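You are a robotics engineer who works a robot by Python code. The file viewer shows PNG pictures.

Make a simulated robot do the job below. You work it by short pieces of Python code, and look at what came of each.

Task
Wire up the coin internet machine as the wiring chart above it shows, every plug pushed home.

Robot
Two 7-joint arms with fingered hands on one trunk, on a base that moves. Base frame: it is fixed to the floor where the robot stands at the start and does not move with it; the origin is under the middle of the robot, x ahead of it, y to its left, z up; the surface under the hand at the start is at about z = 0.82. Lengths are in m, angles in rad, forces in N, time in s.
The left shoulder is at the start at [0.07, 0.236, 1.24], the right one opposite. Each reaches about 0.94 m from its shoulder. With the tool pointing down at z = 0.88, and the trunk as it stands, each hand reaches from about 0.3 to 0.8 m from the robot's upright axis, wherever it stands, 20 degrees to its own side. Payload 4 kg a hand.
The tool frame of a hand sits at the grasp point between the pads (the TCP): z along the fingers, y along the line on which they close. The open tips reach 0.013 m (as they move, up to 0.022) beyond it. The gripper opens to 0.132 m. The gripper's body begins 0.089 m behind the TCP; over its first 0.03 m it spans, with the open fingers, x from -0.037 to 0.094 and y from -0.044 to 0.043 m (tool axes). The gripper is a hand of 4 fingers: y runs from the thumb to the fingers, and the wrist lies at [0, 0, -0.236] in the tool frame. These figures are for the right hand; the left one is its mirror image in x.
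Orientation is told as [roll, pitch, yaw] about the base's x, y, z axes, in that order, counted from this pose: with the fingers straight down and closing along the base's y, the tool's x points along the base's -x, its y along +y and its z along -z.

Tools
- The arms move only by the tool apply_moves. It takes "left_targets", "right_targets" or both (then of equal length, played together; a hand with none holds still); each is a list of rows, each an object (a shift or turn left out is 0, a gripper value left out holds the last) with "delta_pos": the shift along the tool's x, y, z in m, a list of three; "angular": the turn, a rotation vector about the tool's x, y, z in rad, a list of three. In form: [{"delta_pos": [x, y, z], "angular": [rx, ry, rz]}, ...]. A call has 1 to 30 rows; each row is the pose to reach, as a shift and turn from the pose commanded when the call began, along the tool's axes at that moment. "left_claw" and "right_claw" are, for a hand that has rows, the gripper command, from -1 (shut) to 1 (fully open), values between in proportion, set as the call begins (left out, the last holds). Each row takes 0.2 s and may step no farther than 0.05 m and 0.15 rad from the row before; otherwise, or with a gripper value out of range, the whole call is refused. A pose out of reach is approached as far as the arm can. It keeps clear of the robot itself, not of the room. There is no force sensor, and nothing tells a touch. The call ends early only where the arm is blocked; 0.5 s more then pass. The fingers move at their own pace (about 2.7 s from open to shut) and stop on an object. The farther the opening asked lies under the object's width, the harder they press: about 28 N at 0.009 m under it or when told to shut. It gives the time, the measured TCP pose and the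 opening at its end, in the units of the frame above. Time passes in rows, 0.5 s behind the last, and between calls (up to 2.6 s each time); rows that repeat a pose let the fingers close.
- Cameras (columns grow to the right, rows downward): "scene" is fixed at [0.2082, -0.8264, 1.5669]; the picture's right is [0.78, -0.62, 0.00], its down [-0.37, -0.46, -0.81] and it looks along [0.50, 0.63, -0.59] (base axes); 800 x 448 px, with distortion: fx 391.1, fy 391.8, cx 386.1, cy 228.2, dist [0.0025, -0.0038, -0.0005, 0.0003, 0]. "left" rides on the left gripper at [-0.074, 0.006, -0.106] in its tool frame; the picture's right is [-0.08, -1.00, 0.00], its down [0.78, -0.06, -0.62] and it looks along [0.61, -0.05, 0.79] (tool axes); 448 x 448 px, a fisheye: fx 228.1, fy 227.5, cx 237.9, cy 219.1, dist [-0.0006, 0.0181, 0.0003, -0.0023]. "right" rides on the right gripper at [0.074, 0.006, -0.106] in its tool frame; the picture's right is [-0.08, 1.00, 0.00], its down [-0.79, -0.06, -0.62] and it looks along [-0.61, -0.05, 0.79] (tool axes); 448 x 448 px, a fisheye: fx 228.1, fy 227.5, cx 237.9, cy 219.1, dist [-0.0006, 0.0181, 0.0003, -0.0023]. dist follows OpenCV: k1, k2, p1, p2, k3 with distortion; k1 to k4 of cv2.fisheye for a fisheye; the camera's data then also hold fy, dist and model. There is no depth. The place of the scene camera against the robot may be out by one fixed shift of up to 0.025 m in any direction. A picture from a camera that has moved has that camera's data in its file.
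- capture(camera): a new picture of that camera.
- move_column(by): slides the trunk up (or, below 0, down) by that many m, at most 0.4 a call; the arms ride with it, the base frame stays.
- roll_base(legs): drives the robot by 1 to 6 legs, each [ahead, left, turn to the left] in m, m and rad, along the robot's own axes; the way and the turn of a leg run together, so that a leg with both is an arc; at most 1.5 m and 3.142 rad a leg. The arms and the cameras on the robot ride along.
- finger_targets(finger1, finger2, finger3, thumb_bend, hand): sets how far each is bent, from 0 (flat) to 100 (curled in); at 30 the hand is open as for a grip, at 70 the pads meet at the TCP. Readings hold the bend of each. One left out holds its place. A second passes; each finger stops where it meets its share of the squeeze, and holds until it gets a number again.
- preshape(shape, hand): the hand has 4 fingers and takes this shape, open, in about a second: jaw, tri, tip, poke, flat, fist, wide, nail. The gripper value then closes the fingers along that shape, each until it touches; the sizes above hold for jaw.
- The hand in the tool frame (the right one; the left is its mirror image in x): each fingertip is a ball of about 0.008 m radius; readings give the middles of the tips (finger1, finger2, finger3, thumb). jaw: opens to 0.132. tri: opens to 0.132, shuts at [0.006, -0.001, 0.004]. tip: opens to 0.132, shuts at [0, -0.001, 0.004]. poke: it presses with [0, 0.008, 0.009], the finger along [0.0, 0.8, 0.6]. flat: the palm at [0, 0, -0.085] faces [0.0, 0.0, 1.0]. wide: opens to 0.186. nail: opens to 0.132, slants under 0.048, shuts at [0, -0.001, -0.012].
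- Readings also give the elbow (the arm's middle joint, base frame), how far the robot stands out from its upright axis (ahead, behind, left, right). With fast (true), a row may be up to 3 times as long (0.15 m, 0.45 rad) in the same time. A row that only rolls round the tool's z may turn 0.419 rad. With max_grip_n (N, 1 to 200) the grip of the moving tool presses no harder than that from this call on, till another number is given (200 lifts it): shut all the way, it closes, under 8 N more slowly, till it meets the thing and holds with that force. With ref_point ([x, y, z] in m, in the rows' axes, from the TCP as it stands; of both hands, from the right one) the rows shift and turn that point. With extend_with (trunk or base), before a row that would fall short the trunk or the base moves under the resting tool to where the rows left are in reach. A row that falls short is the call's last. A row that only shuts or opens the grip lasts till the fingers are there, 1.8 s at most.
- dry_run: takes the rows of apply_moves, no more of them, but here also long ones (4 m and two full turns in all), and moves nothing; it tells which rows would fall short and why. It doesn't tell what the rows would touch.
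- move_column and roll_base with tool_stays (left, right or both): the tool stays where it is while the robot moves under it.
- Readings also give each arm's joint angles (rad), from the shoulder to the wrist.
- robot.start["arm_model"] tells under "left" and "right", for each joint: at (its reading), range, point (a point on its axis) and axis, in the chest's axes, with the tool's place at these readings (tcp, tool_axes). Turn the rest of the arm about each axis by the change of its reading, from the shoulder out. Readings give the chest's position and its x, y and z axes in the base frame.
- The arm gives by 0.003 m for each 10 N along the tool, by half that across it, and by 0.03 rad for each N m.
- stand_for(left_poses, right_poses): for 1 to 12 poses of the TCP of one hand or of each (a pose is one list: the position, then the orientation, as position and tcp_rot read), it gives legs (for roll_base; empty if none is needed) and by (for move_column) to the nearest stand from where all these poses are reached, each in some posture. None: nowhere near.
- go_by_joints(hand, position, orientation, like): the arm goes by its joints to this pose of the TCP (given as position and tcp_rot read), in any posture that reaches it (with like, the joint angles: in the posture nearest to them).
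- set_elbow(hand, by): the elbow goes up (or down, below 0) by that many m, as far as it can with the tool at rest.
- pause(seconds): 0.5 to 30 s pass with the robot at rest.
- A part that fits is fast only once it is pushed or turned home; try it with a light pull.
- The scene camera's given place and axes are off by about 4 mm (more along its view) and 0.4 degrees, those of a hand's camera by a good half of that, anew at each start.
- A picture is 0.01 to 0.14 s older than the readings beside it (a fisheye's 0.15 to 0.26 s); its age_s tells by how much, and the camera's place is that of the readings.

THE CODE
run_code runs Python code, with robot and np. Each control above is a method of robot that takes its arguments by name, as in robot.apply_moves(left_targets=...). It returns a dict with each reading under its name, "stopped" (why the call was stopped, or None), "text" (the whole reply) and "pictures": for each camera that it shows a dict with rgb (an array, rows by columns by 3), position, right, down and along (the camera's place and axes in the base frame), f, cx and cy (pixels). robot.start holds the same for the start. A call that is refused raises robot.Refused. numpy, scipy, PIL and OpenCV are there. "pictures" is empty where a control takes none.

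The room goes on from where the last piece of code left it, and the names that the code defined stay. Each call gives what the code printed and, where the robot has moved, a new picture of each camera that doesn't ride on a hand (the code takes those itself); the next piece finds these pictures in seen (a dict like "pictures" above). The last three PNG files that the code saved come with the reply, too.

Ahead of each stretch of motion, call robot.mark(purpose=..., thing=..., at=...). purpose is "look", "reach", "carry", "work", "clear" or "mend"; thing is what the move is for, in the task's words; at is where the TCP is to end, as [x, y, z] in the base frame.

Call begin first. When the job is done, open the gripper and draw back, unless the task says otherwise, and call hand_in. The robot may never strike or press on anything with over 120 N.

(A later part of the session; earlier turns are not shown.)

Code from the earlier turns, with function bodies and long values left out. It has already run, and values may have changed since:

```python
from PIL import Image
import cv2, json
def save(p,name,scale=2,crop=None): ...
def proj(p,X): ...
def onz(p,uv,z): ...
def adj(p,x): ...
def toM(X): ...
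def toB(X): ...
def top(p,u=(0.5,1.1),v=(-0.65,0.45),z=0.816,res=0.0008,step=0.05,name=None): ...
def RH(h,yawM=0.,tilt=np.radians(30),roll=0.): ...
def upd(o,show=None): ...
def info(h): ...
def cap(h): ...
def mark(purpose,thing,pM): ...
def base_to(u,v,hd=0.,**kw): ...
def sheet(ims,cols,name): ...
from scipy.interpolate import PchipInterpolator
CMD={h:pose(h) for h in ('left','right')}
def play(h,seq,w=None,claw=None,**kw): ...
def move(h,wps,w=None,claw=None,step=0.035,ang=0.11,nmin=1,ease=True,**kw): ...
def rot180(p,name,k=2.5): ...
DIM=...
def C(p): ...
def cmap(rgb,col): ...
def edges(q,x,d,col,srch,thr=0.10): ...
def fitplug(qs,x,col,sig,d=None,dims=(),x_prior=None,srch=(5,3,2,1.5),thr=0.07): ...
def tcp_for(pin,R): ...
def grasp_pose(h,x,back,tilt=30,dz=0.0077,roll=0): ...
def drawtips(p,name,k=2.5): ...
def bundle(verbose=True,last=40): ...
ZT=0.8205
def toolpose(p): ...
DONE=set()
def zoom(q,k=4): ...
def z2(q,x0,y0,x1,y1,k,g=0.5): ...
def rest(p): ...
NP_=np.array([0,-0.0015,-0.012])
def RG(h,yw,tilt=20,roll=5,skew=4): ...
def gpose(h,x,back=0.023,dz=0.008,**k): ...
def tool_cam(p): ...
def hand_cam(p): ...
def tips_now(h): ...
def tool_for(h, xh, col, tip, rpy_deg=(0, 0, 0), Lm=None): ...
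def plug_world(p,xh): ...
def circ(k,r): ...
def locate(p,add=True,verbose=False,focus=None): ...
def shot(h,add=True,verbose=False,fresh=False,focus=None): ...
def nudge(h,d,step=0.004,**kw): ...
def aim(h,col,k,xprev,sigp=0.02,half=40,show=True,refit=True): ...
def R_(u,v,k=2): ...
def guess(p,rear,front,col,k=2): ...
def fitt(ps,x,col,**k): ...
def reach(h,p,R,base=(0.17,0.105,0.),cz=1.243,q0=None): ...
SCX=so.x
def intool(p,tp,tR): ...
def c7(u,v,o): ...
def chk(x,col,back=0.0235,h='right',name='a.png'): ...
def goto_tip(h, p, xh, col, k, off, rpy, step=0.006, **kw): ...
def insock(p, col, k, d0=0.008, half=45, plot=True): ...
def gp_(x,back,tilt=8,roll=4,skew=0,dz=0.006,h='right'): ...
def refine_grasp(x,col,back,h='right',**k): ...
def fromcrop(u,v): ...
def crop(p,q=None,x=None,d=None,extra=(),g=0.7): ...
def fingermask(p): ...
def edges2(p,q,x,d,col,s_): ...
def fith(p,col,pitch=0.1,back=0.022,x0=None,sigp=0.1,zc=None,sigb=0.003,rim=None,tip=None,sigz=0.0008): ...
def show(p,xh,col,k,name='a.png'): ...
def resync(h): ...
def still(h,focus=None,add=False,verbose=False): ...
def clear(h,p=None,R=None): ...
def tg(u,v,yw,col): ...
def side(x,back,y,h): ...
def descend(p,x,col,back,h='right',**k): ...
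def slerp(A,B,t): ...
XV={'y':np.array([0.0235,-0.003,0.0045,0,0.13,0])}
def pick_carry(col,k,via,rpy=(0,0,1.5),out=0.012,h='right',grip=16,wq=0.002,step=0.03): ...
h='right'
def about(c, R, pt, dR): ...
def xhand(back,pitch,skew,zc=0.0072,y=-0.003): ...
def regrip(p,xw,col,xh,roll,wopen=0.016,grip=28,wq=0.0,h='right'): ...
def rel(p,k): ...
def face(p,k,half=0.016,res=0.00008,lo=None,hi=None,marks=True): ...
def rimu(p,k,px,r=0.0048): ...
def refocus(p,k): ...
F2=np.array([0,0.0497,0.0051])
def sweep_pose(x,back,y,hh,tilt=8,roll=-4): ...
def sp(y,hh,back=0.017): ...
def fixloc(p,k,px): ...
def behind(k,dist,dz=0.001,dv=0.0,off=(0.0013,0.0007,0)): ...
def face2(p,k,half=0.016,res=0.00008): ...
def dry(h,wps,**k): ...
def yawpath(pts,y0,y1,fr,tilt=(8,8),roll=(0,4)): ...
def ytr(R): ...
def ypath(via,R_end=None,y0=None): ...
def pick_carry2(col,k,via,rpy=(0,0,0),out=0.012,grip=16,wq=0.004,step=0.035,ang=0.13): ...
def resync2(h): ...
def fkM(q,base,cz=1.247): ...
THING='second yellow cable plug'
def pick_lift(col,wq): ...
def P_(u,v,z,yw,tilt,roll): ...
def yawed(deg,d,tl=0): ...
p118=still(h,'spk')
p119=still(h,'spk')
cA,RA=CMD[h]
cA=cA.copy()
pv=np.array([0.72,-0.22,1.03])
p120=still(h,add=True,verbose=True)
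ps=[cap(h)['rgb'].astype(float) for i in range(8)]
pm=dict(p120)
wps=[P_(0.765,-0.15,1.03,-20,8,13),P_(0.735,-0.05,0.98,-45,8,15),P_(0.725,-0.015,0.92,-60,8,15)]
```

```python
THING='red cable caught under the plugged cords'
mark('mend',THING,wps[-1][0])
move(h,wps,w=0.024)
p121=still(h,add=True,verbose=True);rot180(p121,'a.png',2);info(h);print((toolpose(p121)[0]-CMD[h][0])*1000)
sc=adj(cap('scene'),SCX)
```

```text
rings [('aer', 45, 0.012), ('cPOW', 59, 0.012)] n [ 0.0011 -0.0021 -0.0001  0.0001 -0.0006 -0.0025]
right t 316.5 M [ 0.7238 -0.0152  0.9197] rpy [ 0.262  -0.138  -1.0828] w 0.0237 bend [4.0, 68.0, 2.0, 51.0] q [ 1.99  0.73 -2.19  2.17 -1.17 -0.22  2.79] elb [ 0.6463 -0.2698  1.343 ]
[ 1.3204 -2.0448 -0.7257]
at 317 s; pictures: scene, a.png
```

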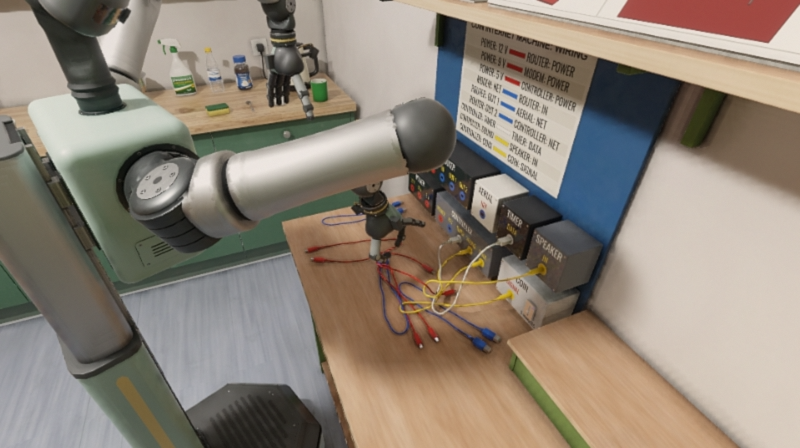

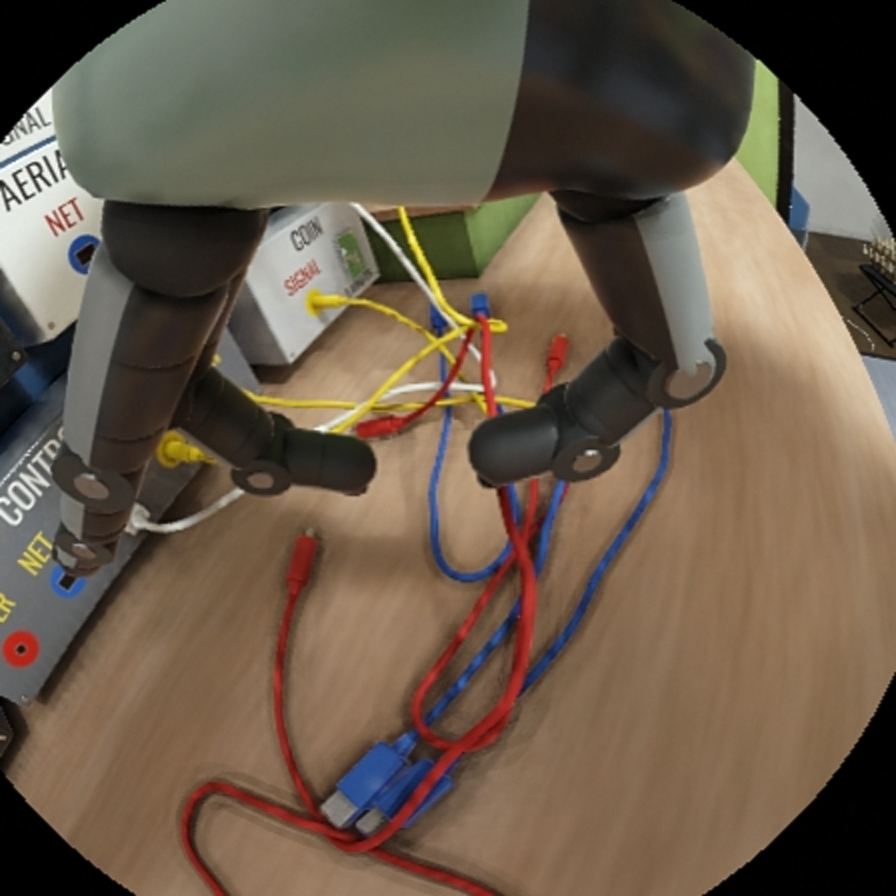

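```python
def dens(pts,n=40):
    pts=np.array(pts,float);t=np.r_[0,np.cumsum(np.linalg.norm(np.diff(pts,axis=0),axis=1))];return PchipInterpolator(t,pts)(np.linspace(0,t[-1],n*len(pts)))
def tri(pa,A,pb,Bp,zr=(0.82,0.96)):
    Bq=np.array([R_(*b,2) for b in dens(Bp)]);out=[]
    for a in A:
        zs=np.arange(zr[0],zr[1],0.0003);X=np.array([onz(C(pa),R_(*a,2),z) for z in zs]);uv=proj(C(pb),X)
        d=np.linalg.norm(uv[:,None]-Bq[None],axis=2).min(1);i=d.argmin();ok=zs[d<d[i]+0.7]
        out.append(toM(X[i]));print(a,toM(X[i]).round(4),'res %.2f'%d[i],'z range',ok.min().round(4),ok.max().round(4))
    return np.array(out)
Bp=[(313,699),(285,717),(222,753),(180,783),(155,812),(128,820)]
cord=tri(p121,[(484,325),(487,380),(491,412),(506,505),(520,550),(528,600),(522,670),(505,705),(470,740)],p120,Bp)
im=cv2.resize(sc['rgb'],None,fx=6,fy=6,interpolation=cv2.INTER_CUBIC)
for X in cord:
    uv=proj(sc,toB(X));cv2.circle(im,tuple(int(x*6+2.5) for x in uv),3,(0,255,0),-1)
Image.fromarray(im[225*6:360*6,340*6:520*6]).save('a.png')
```

```text
(484, 325) [ 0.7422 -0.1162  0.9088] res 0.07 z range 0.9064 0.9109
(487, 380) [ 0.7324 -0.0863  0.9007] res 0.16 z range 0.8986 0.9022
(491, 412) [ 0.7267 -0.0718  0.8965] res 0.08 z range 0.895 0.8983
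(506, 505) [ 0.7121 -0.0391  0.883 ] res 0.15 z range 0.8818 0.8839
(520, 550) [ 0.7033 -0.0258  0.8767] res 0.15 z range 0.8752 0.8779
(528, 600) [ 0.6958 -0.0101  0.8722] res 0.06 z range 0.8692 0.8752
(522, 670) [0.691  0.0118 0.8653] res 0.03 z range 0.8587 0.871
(505, 705) [0.6968 0.02   0.8389] res 0.09 z range 0.835 0.844
(470, 740) [0.7082 0.0355 0.82  ] res 5.02 z range 0.82 0.8239
at 317 s; pictures: a.png
```

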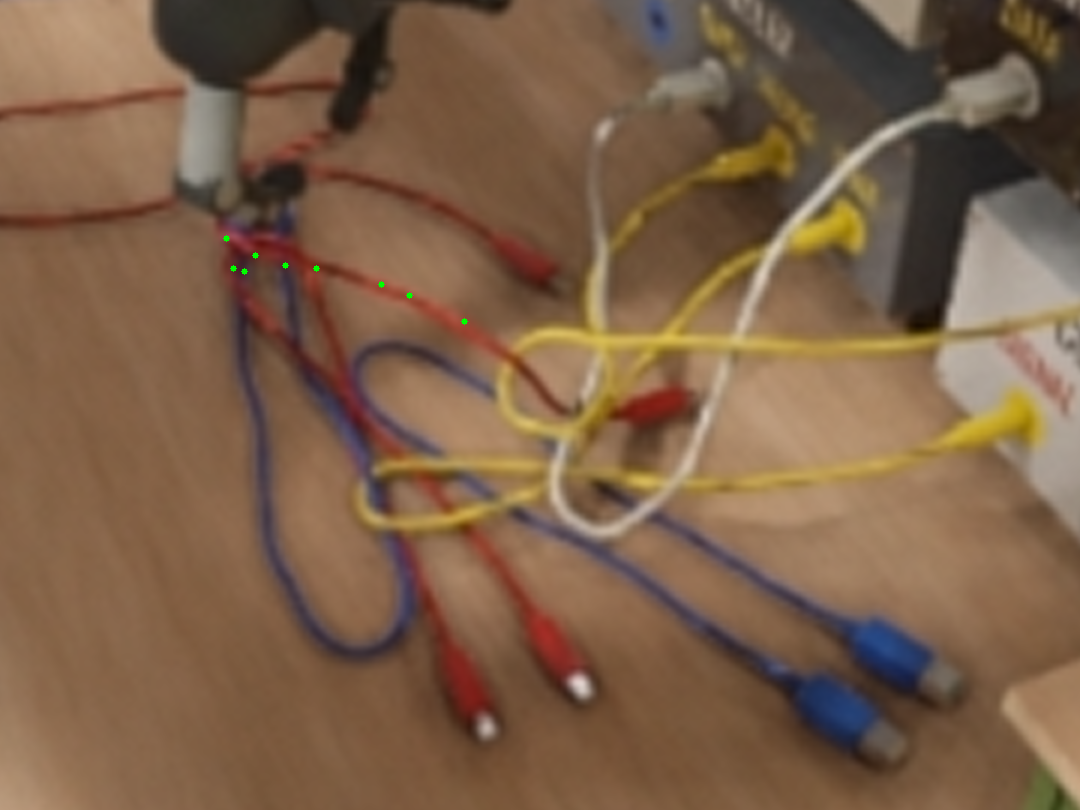

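```python
cc=np.array([0.7135,-0.0425,0.8845]);Rc2=RH(h,*np.radians([114,-12,0]))
gc=cc-Rc2@np.array([0,-0.002,-0.0115])
mark('mend',THING,gc)
wps=[P_(0.705,-0.01,0.945,-10,4,8),P_(0.70,-0.02,0.95,60,-6,2),(gc+[-0.002,0.003,0.035],Rc2)]
dry(h,wps,ang=0.135)
move(h,wps,ang=0.135,w=0.026)
p122=still(h);rot180(p122,'a.png',2);info(h);off=toolpose(p122)[0]-CMD[h][0];print(off*1000)
im=np.ascontiguousarray(cv2.resize(p122['rgb'][::-1,::-1],None,fx=2,fy=2,interpolation=cv2.INTER_CUBIC))
for X in cord[:7]:
    uv=proj(C(p122),toB(X));cv2.circle(im,(int((447-uv[0])*2+1),int((447-uv[1])*2+1)),3,(0,255,0),-1)
Image.fromarray(im).save('a.png')
```

```text
28 every row is in reach
right fingertips at the last pose, as now bent (base frame): [[0.578, -0.267, 0.922], [0.653, -0.233, 0.919], [0.568, -0.223, 0.915], [0.694, -0.227, 0.921]]
right t 323.0 M [ 0.711  -0.0423  0.908 ] rpy [0.003  0.211  1.9852] w 0.0253 bend [4.0, 68.0, 2.0, 51.0] q [ 2.05  0.56 -2.33  2.02 -1.18  0.1  -0.3 ] elb [ 0.645  -0.2174  1.3707]
[ 0.3315 -0.8364  0.515 ]
at 323 s; pictures: scene, a.png
```

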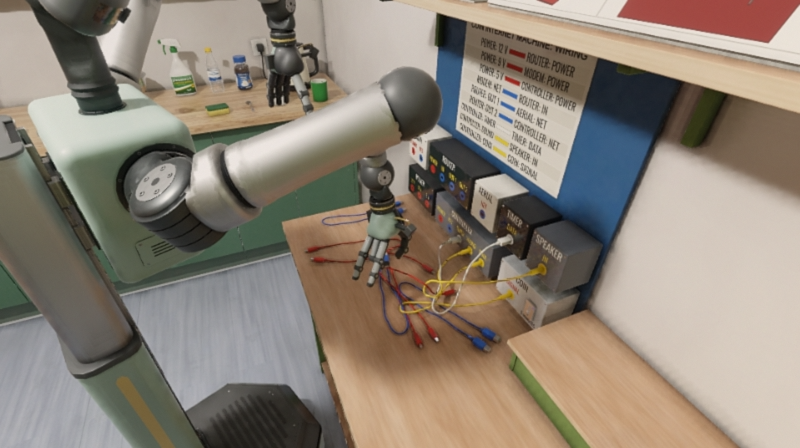

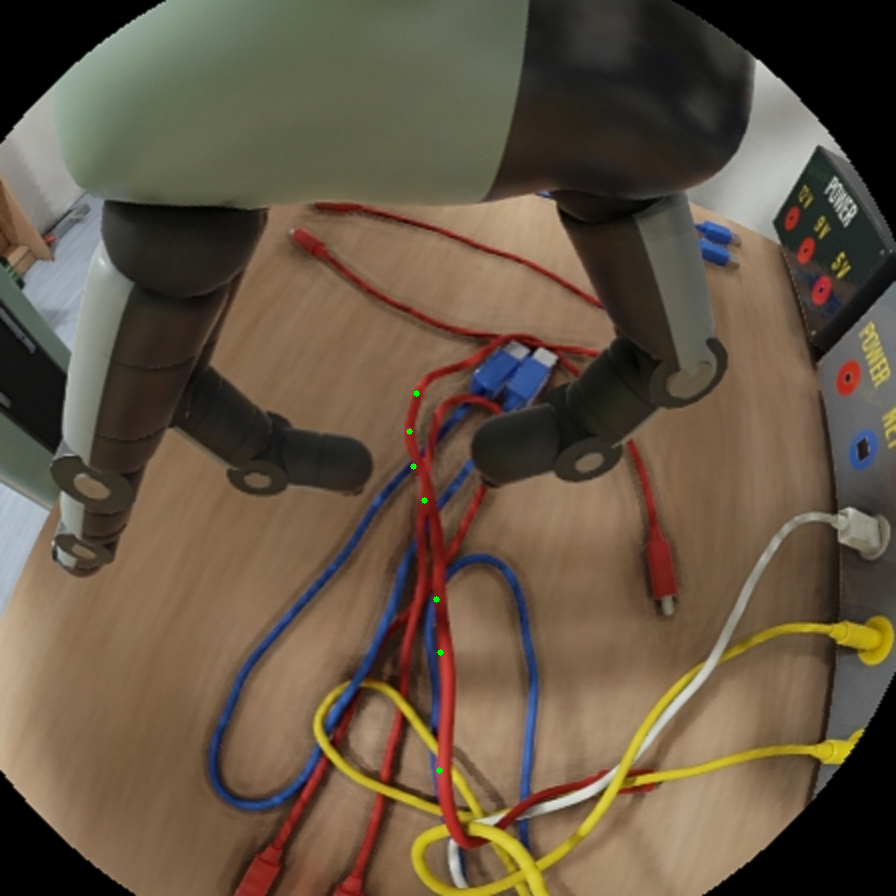

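```python
gc2=gc-off+[0.0008,0.0004,0.0005]
move(h,[(gc2,Rc2)],step=0.012,w=0.012)
play(h,[CMD[h]],w=0.0,max_grip_n=8)
p123=still(h);info(h);sheet([crop(p123)],1,'b.png');rot180(p123,'a.png',2)
```

```text
right t 325.8 M [ 0.7141 -0.0426  0.875 ] rpy [0.003  0.211  1.9852] w 0.0 bend [12.0, 75.0, 10.0, 87.0] q [ 1.94  0.58 -2.3   1.97 -1.18  0.02 -0.33] elb [ 0.6581 -0.2204  1.3337]
at 326 s; pictures: scene, b.png, a.png
```

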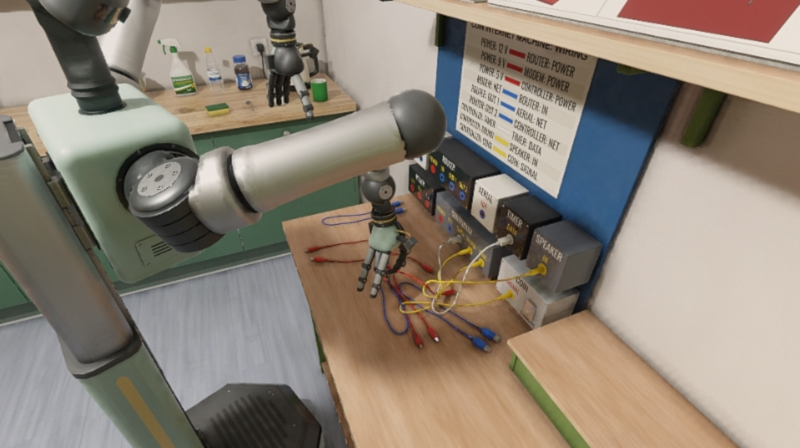

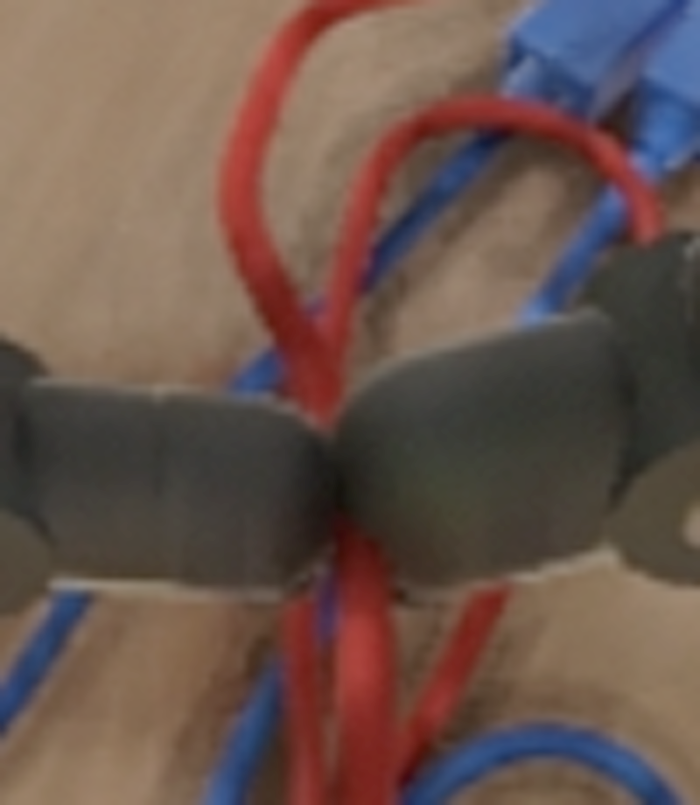

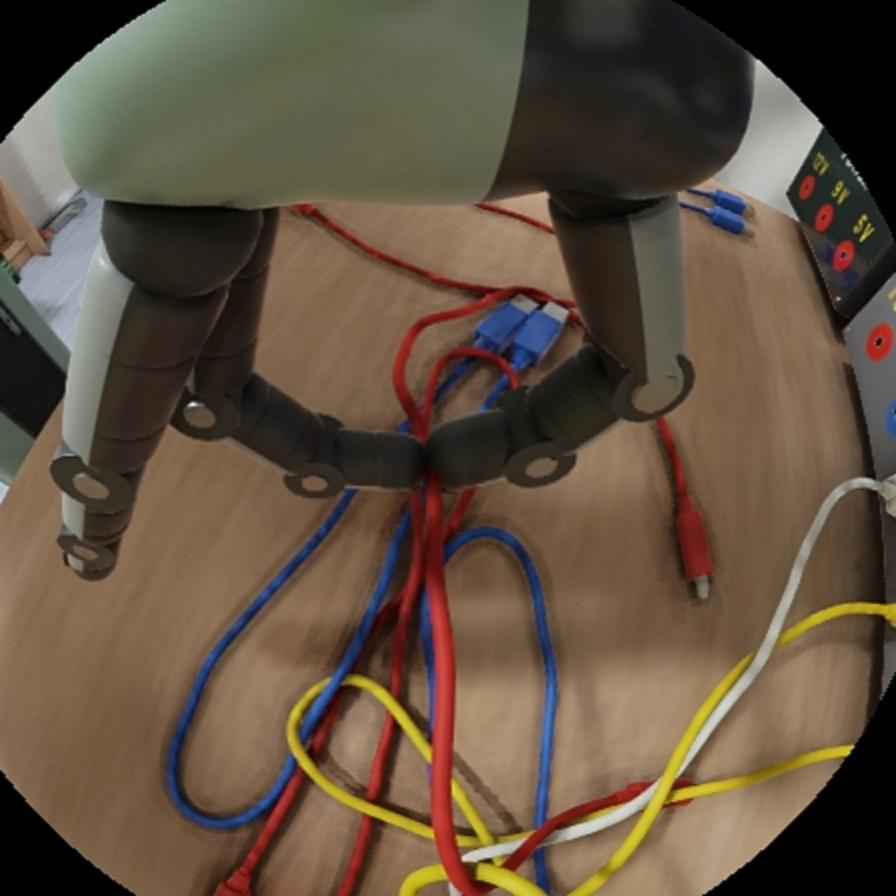

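```python
play(h,[CMD[h]],w=0.0,max_grip_n=24)
move(h,[(CMD[h][0]+[-0.012,0.012,0.03],None)],step=0.012)
p124=still(h);info(h);sheet([crop(p124)],1,'b.png');rot180(p124,'a.png',2)
```

```text
right t 328.3 M [ 0.7023 -0.0336  0.9031] rpy [0.003  0.211  1.9852] w 0.0 bend [27.0, 77.0, 26.0, 89.0] q [ 1.99  0.57 -2.26  2.02 -1.23  0.07 -0.28] elb [ 0.6542 -0.2185  1.356 ]
at 328 s; pictures: scene, b.png, a.png
```

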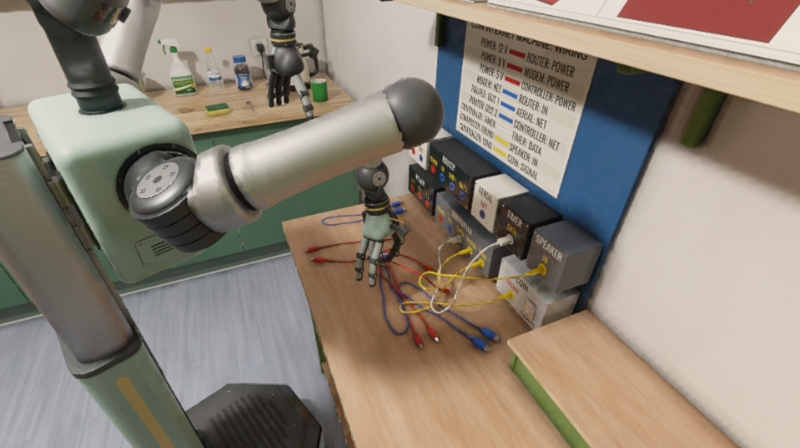

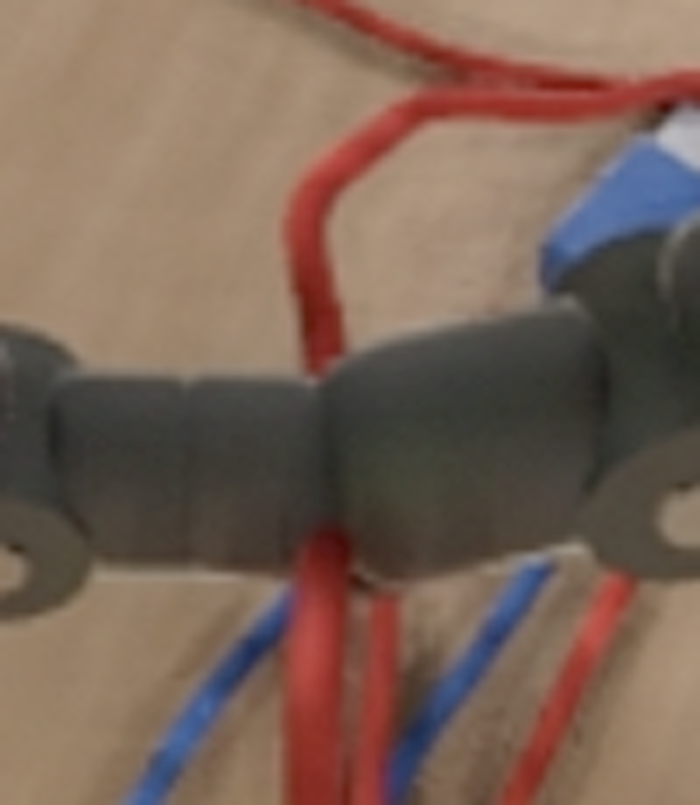

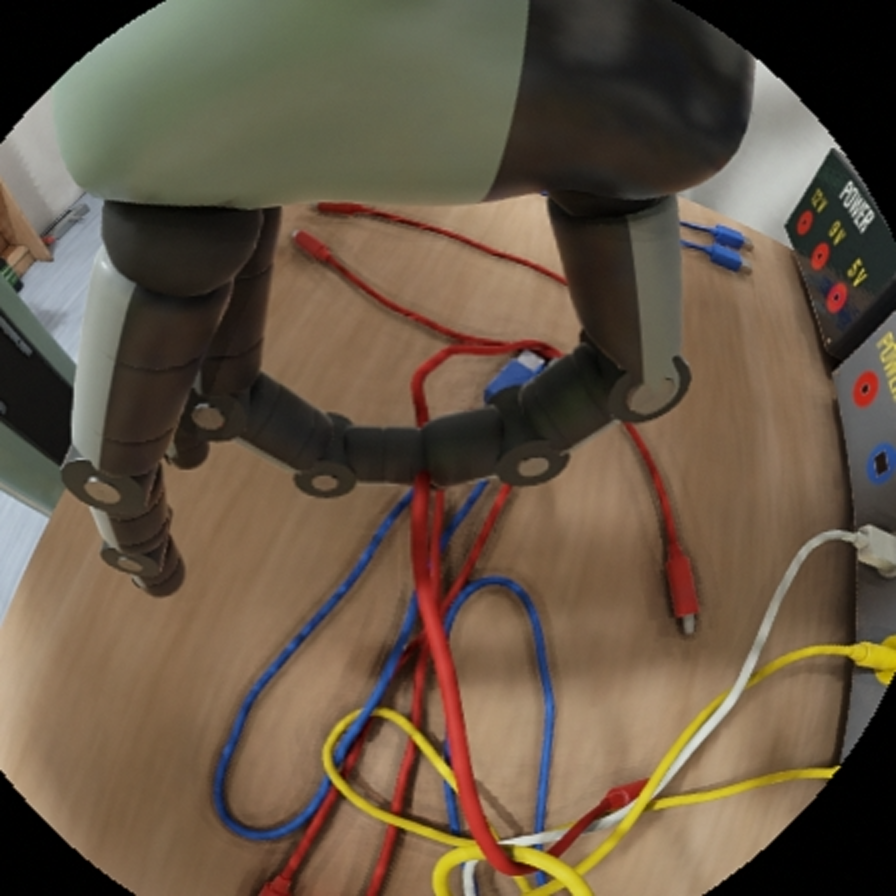

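```python
wps=[P_(0.665,0.0,0.945,114,-10,0),P_(0.63,0.04,0.985,114,-8,0)]
mark('mend',THING,wps[-1][0])
dry(h,wps,step=0.018)
move(h,wps,step=0.018)
p125=still(h);info(h);rot180(p125,'a.png',2)
```

```text
9 every row is in reach
right fingertips at the last pose, as now bent (base frame): [[0.544, -0.166, 0.984], [0.614, -0.13, 0.998], [0.537, -0.121, 0.979], [0.624, -0.128, 0.999]]
right t 331.1 M [0.631  0.0407 0.985 ] rpy [0.001  0.144  1.9902] w 0.0 bend [27.0, 77.0, 26.0, 89.0] q [ 2.14  0.45 -2.08  2.17 -1.24  0.29 -0.02] elb [ 0.6348 -0.1846  1.4079]
at 331 s; pictures: scene, a.png
```

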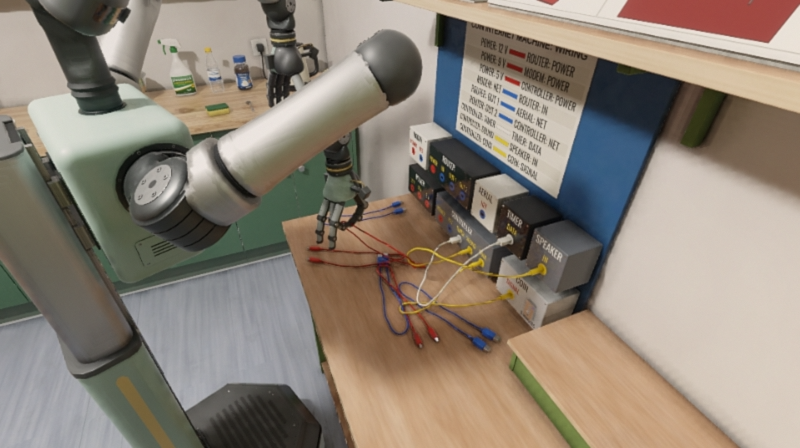

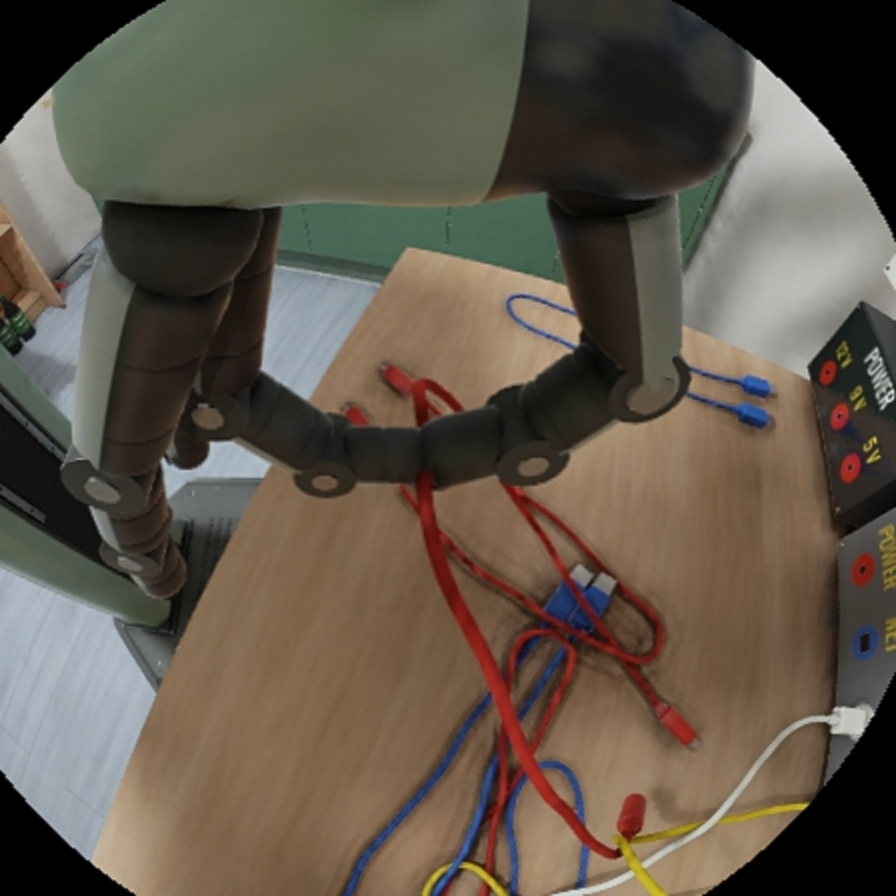

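```python
ps=[cap(h)['rgb'].astype(float) for i in range(6)];pm=dict(p125);pm['rgb']=np.mean(ps,0).astype(np.uint8)
Image.fromarray(z2(pm,250,260,400,448,7,0.8)).save('a.png')
sc=adj(cap('scene'),SCX);ps=np.mean([cap('scene')['rgb'].astype(float) for i in range(6)],0).astype(np.uint8)
save(ps,'b.png',6,crop=(330,200,570,355))
```

```text
at 331 s; pictures: a.png, b.png
```

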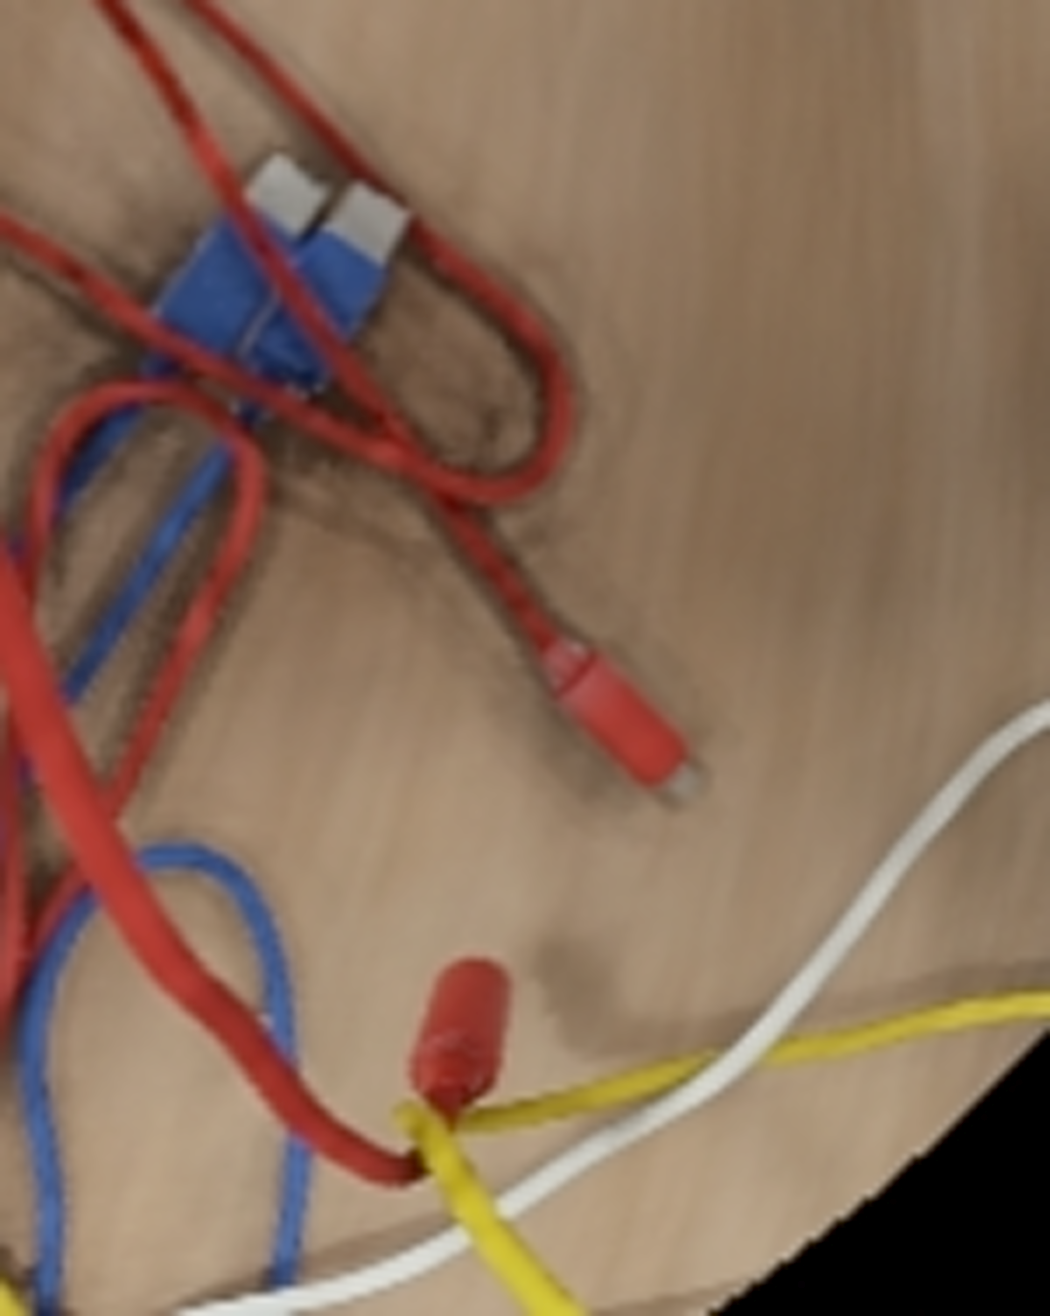

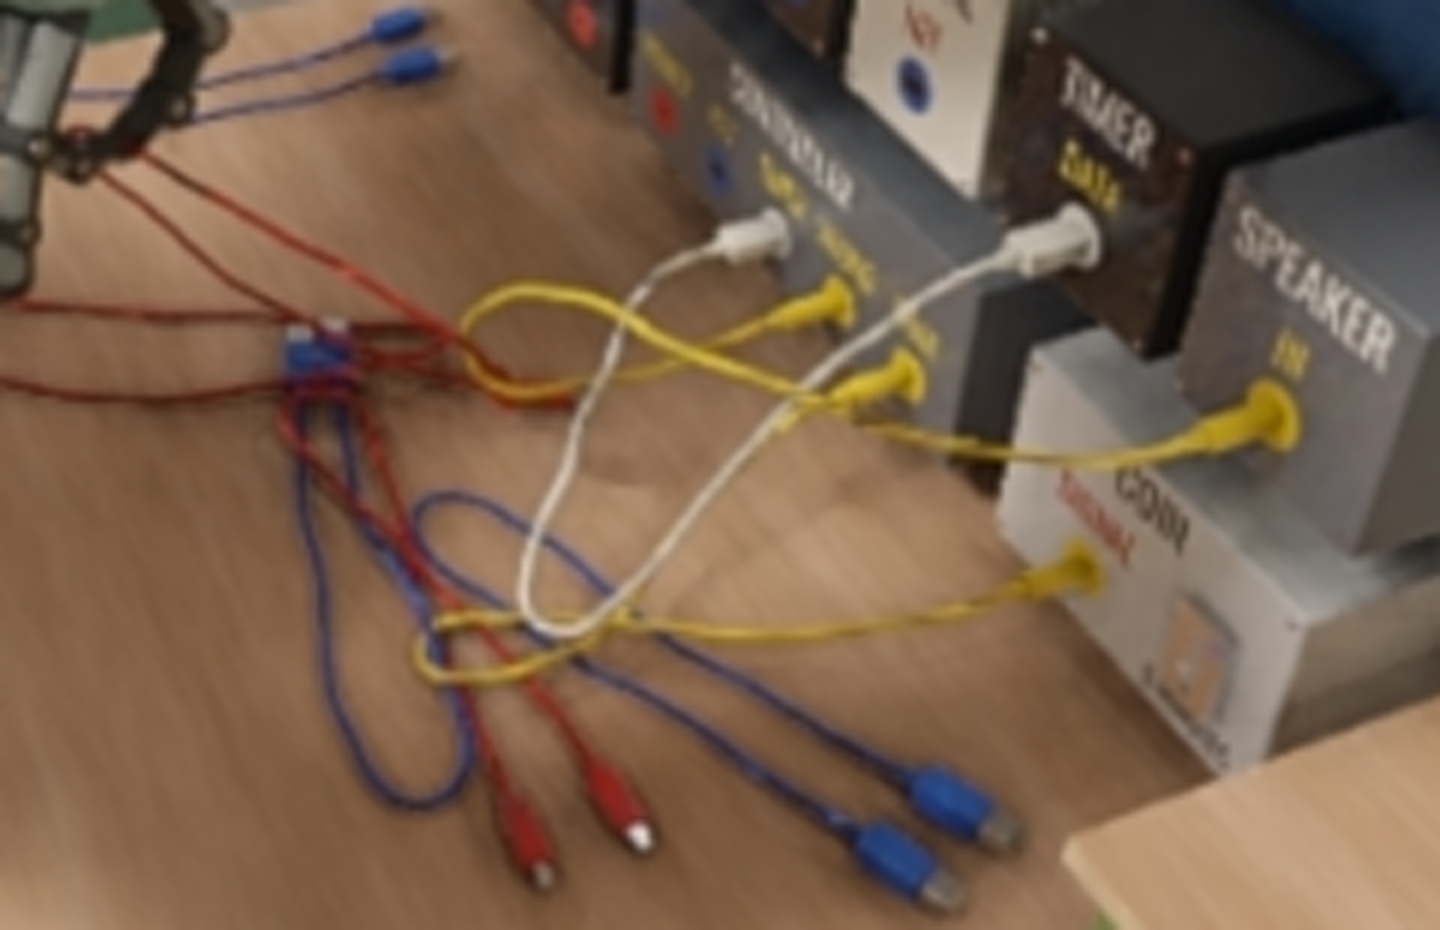

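```python
wps=[P_(0.628,0.035,1.02,114,-6,0),P_(0.625,0.03,1.055,114,-4,0)]
mark('mend',THING,wps[-1][0])
dry(h,wps,step=0.018)
move(h,wps,step=0.018)
p126=still(h);info(h);rot180(p126,'a.png',2)
ps=np.mean([cap('scene')['rgb'].astype(float) for i in range(4)],0).astype(np.uint8)
save(ps,'b.png',5,crop=(280,170,570,355))
```

```text
5 every row is in reach
right fingertips at the last pose, as now bent (base frame): [[0.536, -0.174, 1.052], [0.607, -0.139, 1.068], [0.529, -0.129, 1.05], [0.617, -0.138, 1.069]]
right t 333.1 M [0.6259 0.0302 1.056 ] rpy [-0.003   0.073   1.9902] w 0.0 bend [27.0, 77.0, 26.0, 89.0] q [ 2.33  0.56 -2.05  2.22 -1.23  0.47 -0.06] elb [ 0.6011 -0.2291  1.4478]
at 335 s; pictures: scene, a.png, b.png
```

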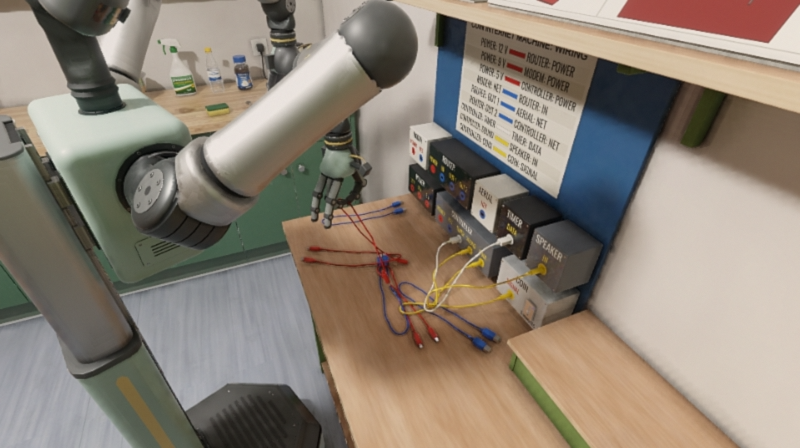

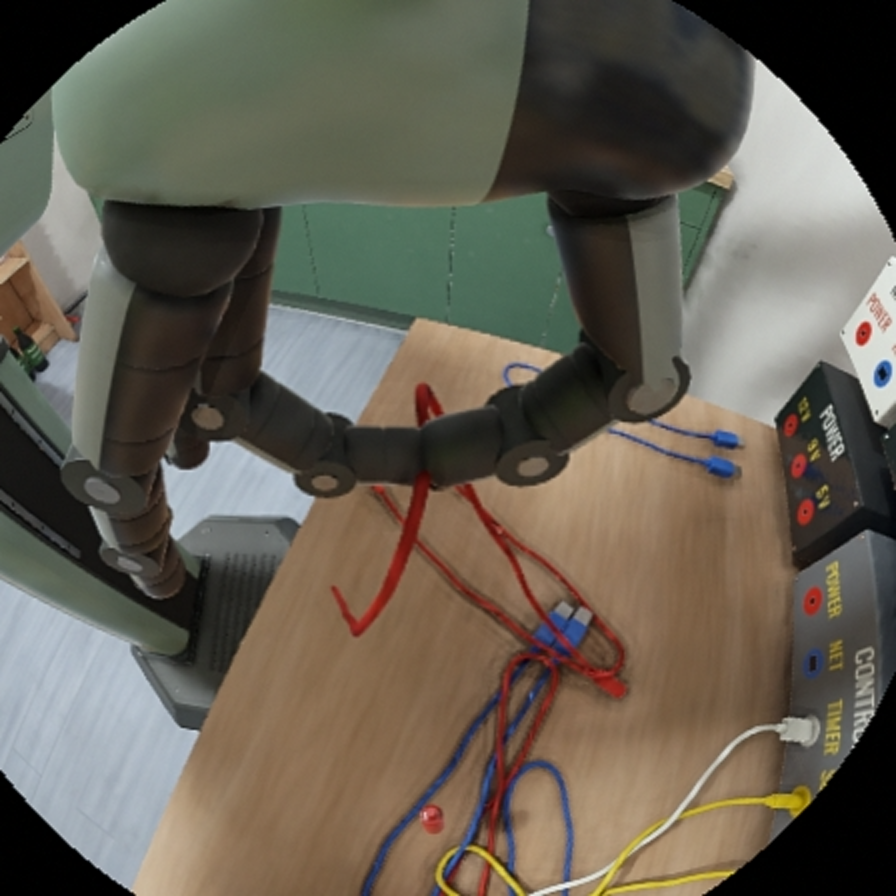

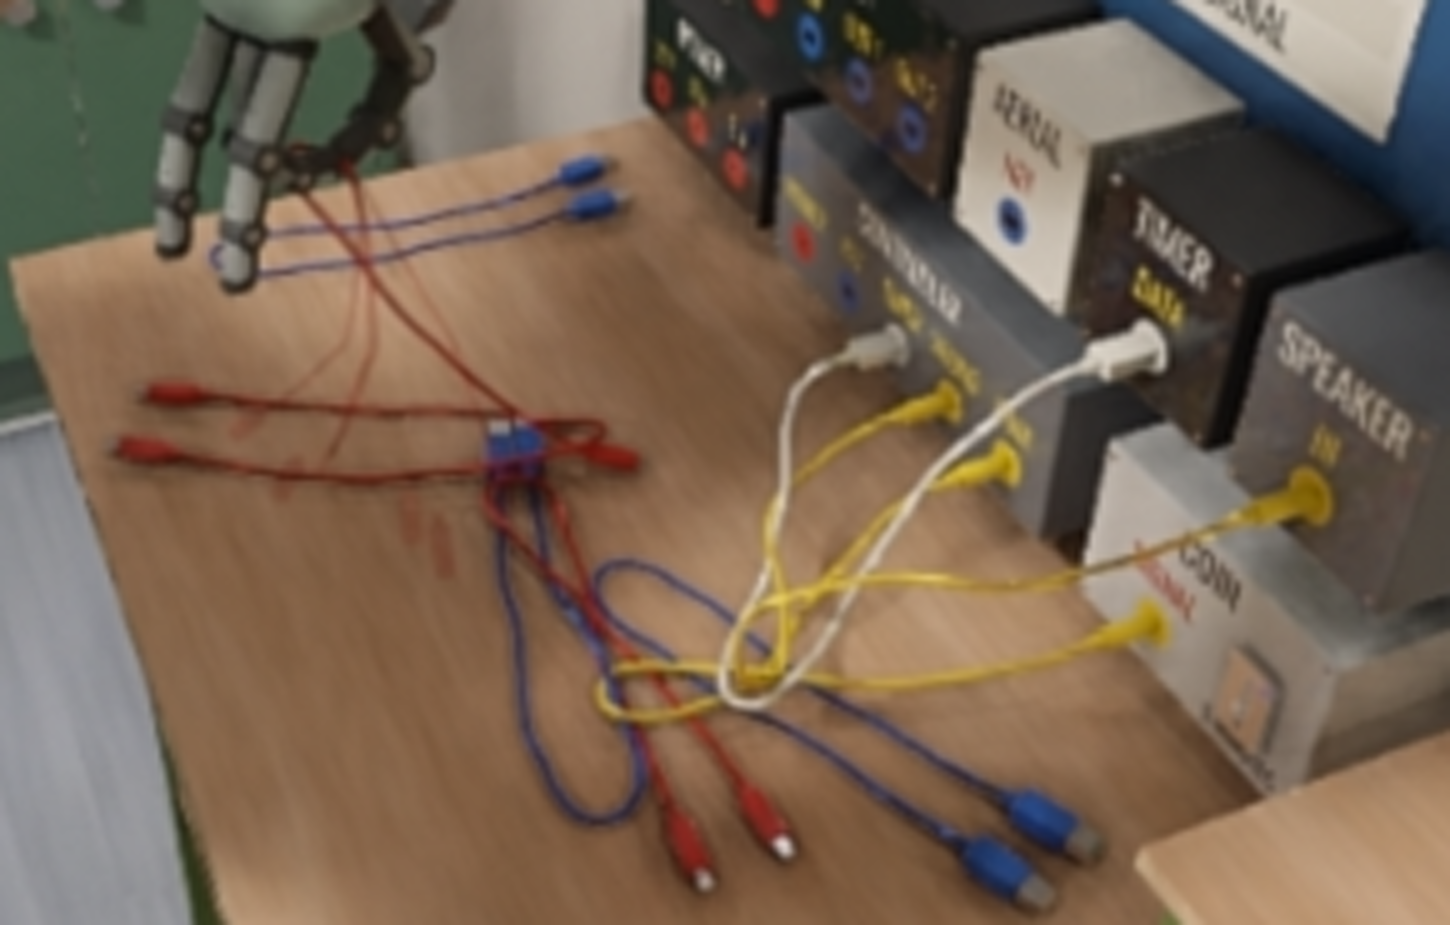

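```python
mark('mend',THING,[0.62,0.33,1.056])
base_to(0.177,0.27,0.48);BASE=(0.177,0.27,0.48)
resync2(h);upd(robot.pause(seconds=1.0))
p127=still(h);info(h);rot180(p127,'a.png',2)
sc=adj(cap('scene'),SCX);save(sc,'b.png',5,crop=(260,150,550,355))
```

```text
base M [0.1765 0.2738 0.    ] 0.4751849872731944
right t 339.1 M [0.6184 0.3262 1.0562] rpy [0.     0.065  2.1132] w 0.0 bend [27.0, 77.0, 26.0, 89.0] q [ 2.33  0.56 -2.05  2.22 -1.23  0.47 -0.07] elb [0.6284 0.0643 1.4531]
at 339 s; pictures: scene, a.png, b.png
```

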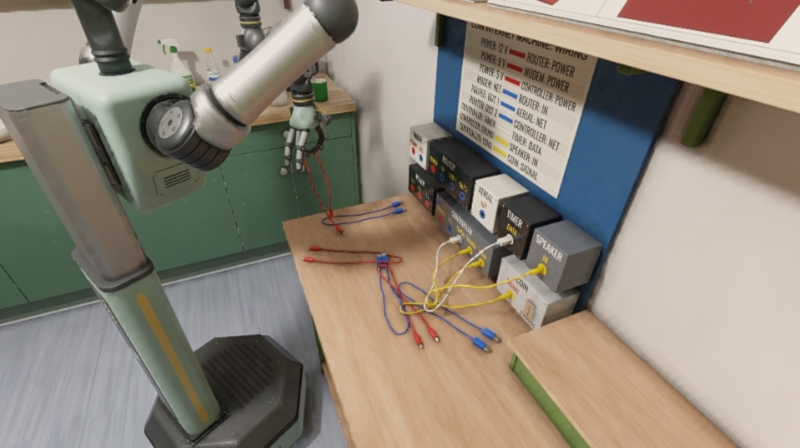

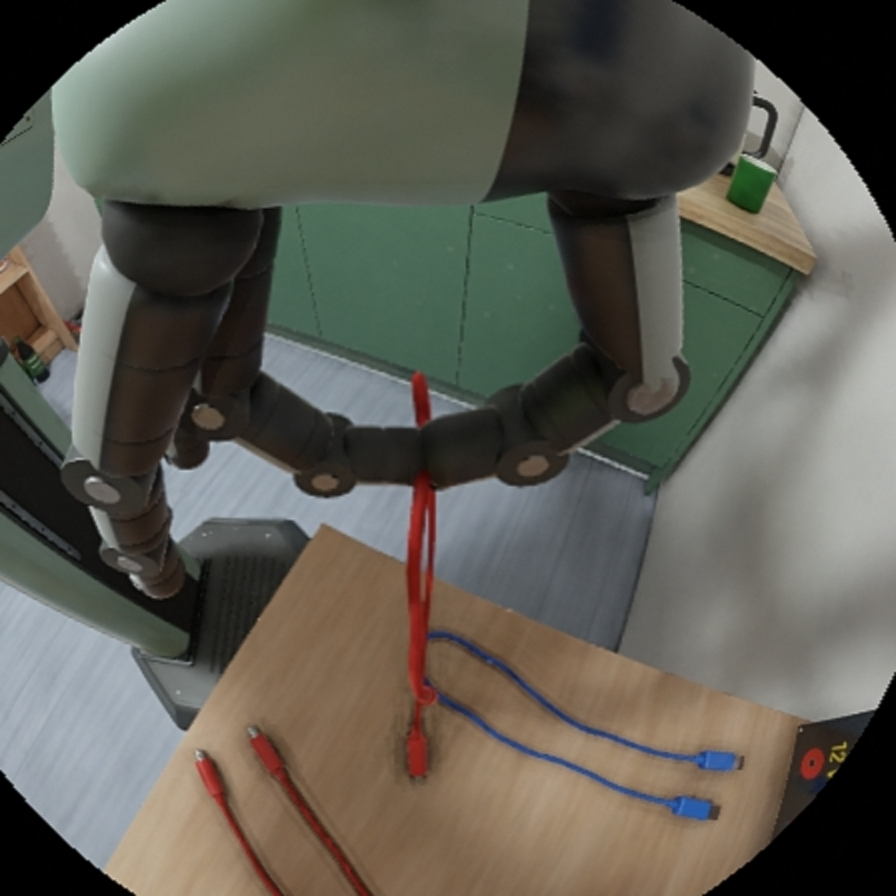

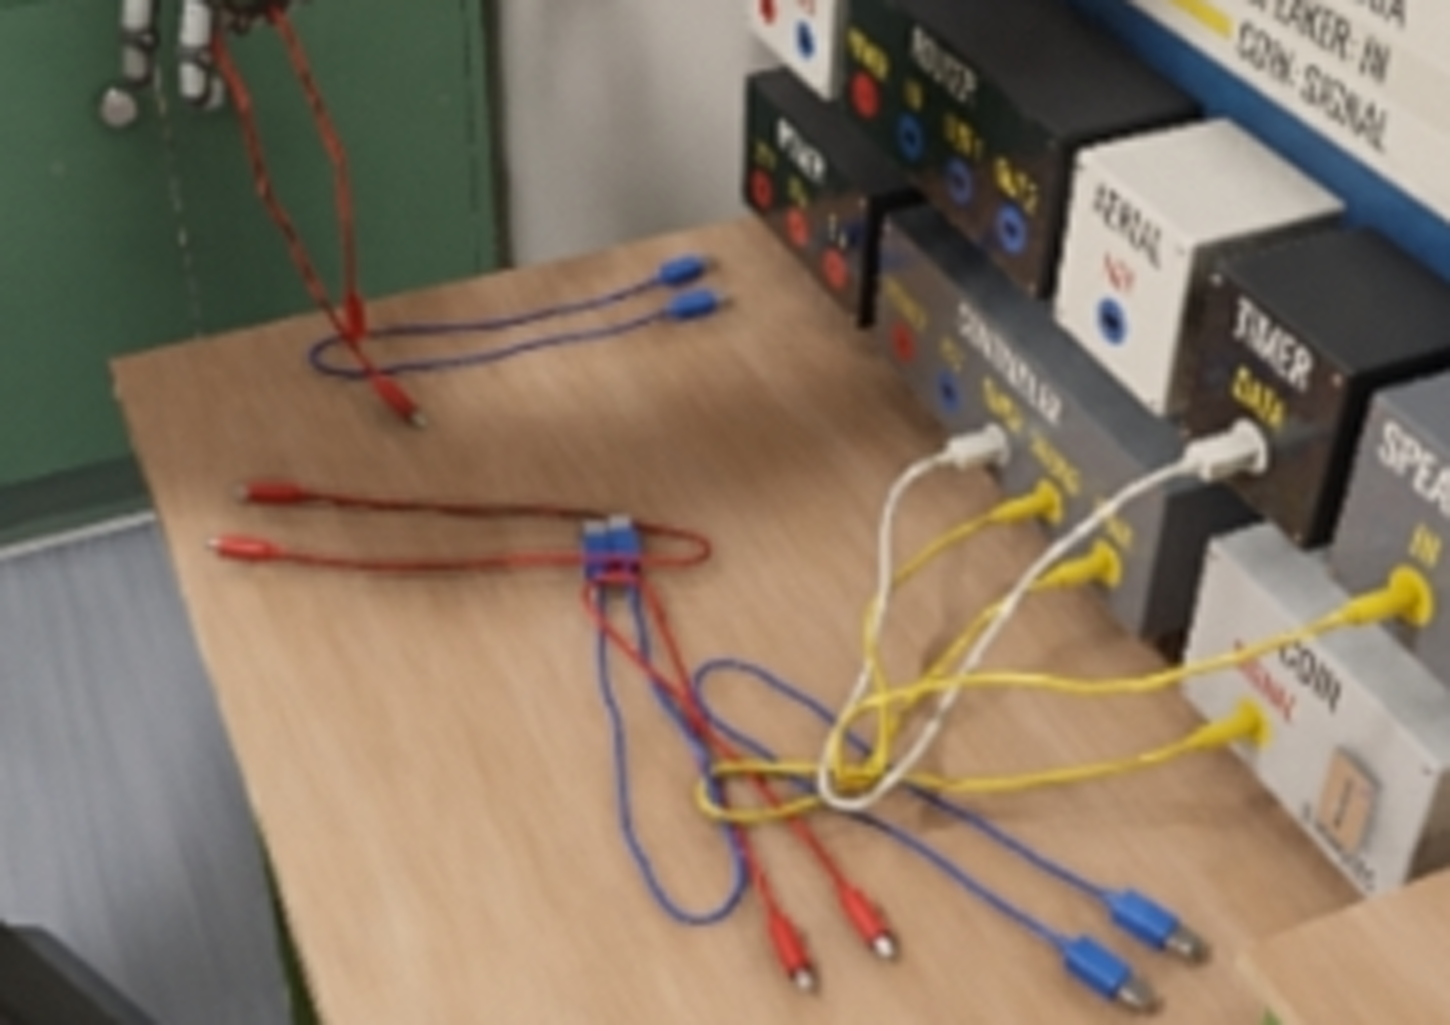

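```python
ps=cap('scene');pr=cap('right');pl=cap('left')
save(ps,'s.png',3,crop=(300,60,700,330))
rot180(pr,'a.png',2)
top(adj(ps,SCX),u=(0.48,0.98),v=(-0.4,0.42),name='t.png')
info(h);print(DIM,XV,NP_,F2)
```

```text
right t 339.1 M [0.6184 0.3262 1.0562] rpy [0.     0.065  2.1132] w 0.0 bend [27.0, 77.0, 26.0, 89.0] q [ 2.33  0.56 -2.05  2.22 -1.23  0.47 -0.07] elb [0.6284 0.0643 1.4531]
{'y': {'L': 0.0274, 'W': 0.0102, 'H': 0.0102, 'Lm': 0.013, 'Wm': 0.0035, 'Hm': 0.0035, 'round': True}, 'r': {'L': 0.028, 'W': 0.012, 'H': 0.012, 'Lm': 0.009, 'Wm': 0.0055, 'Hm': 0.0055, 'round': True}, 'b': {'L': 0.0265, 'W': 0.0142, 'H': 0.012, 'Lm': 0.012, 'Wm': 0.0118, 'Hm': 0.008, 'round': False}, 'w': {'L': 0.0258, 'W': 0.0165, 'H': 0.0097, 'Lm': 0.009, 'Wm': 0.012, 'Hm': 0.0045, 'round': False}} {'y': array([ 0.0235, -0.003 ,  0.0045,  0.    ,  0.13  ,  0.    ]), 'w': array([ 0.0242, -0.0033,  0.0044, -0.0524,  0.1396, -0.0349])} [ 0.     -0.0015 -0.012 ] [0.     0.0497 0.0051]
at 339 s; pictures: s.png, a.png, t.png
```

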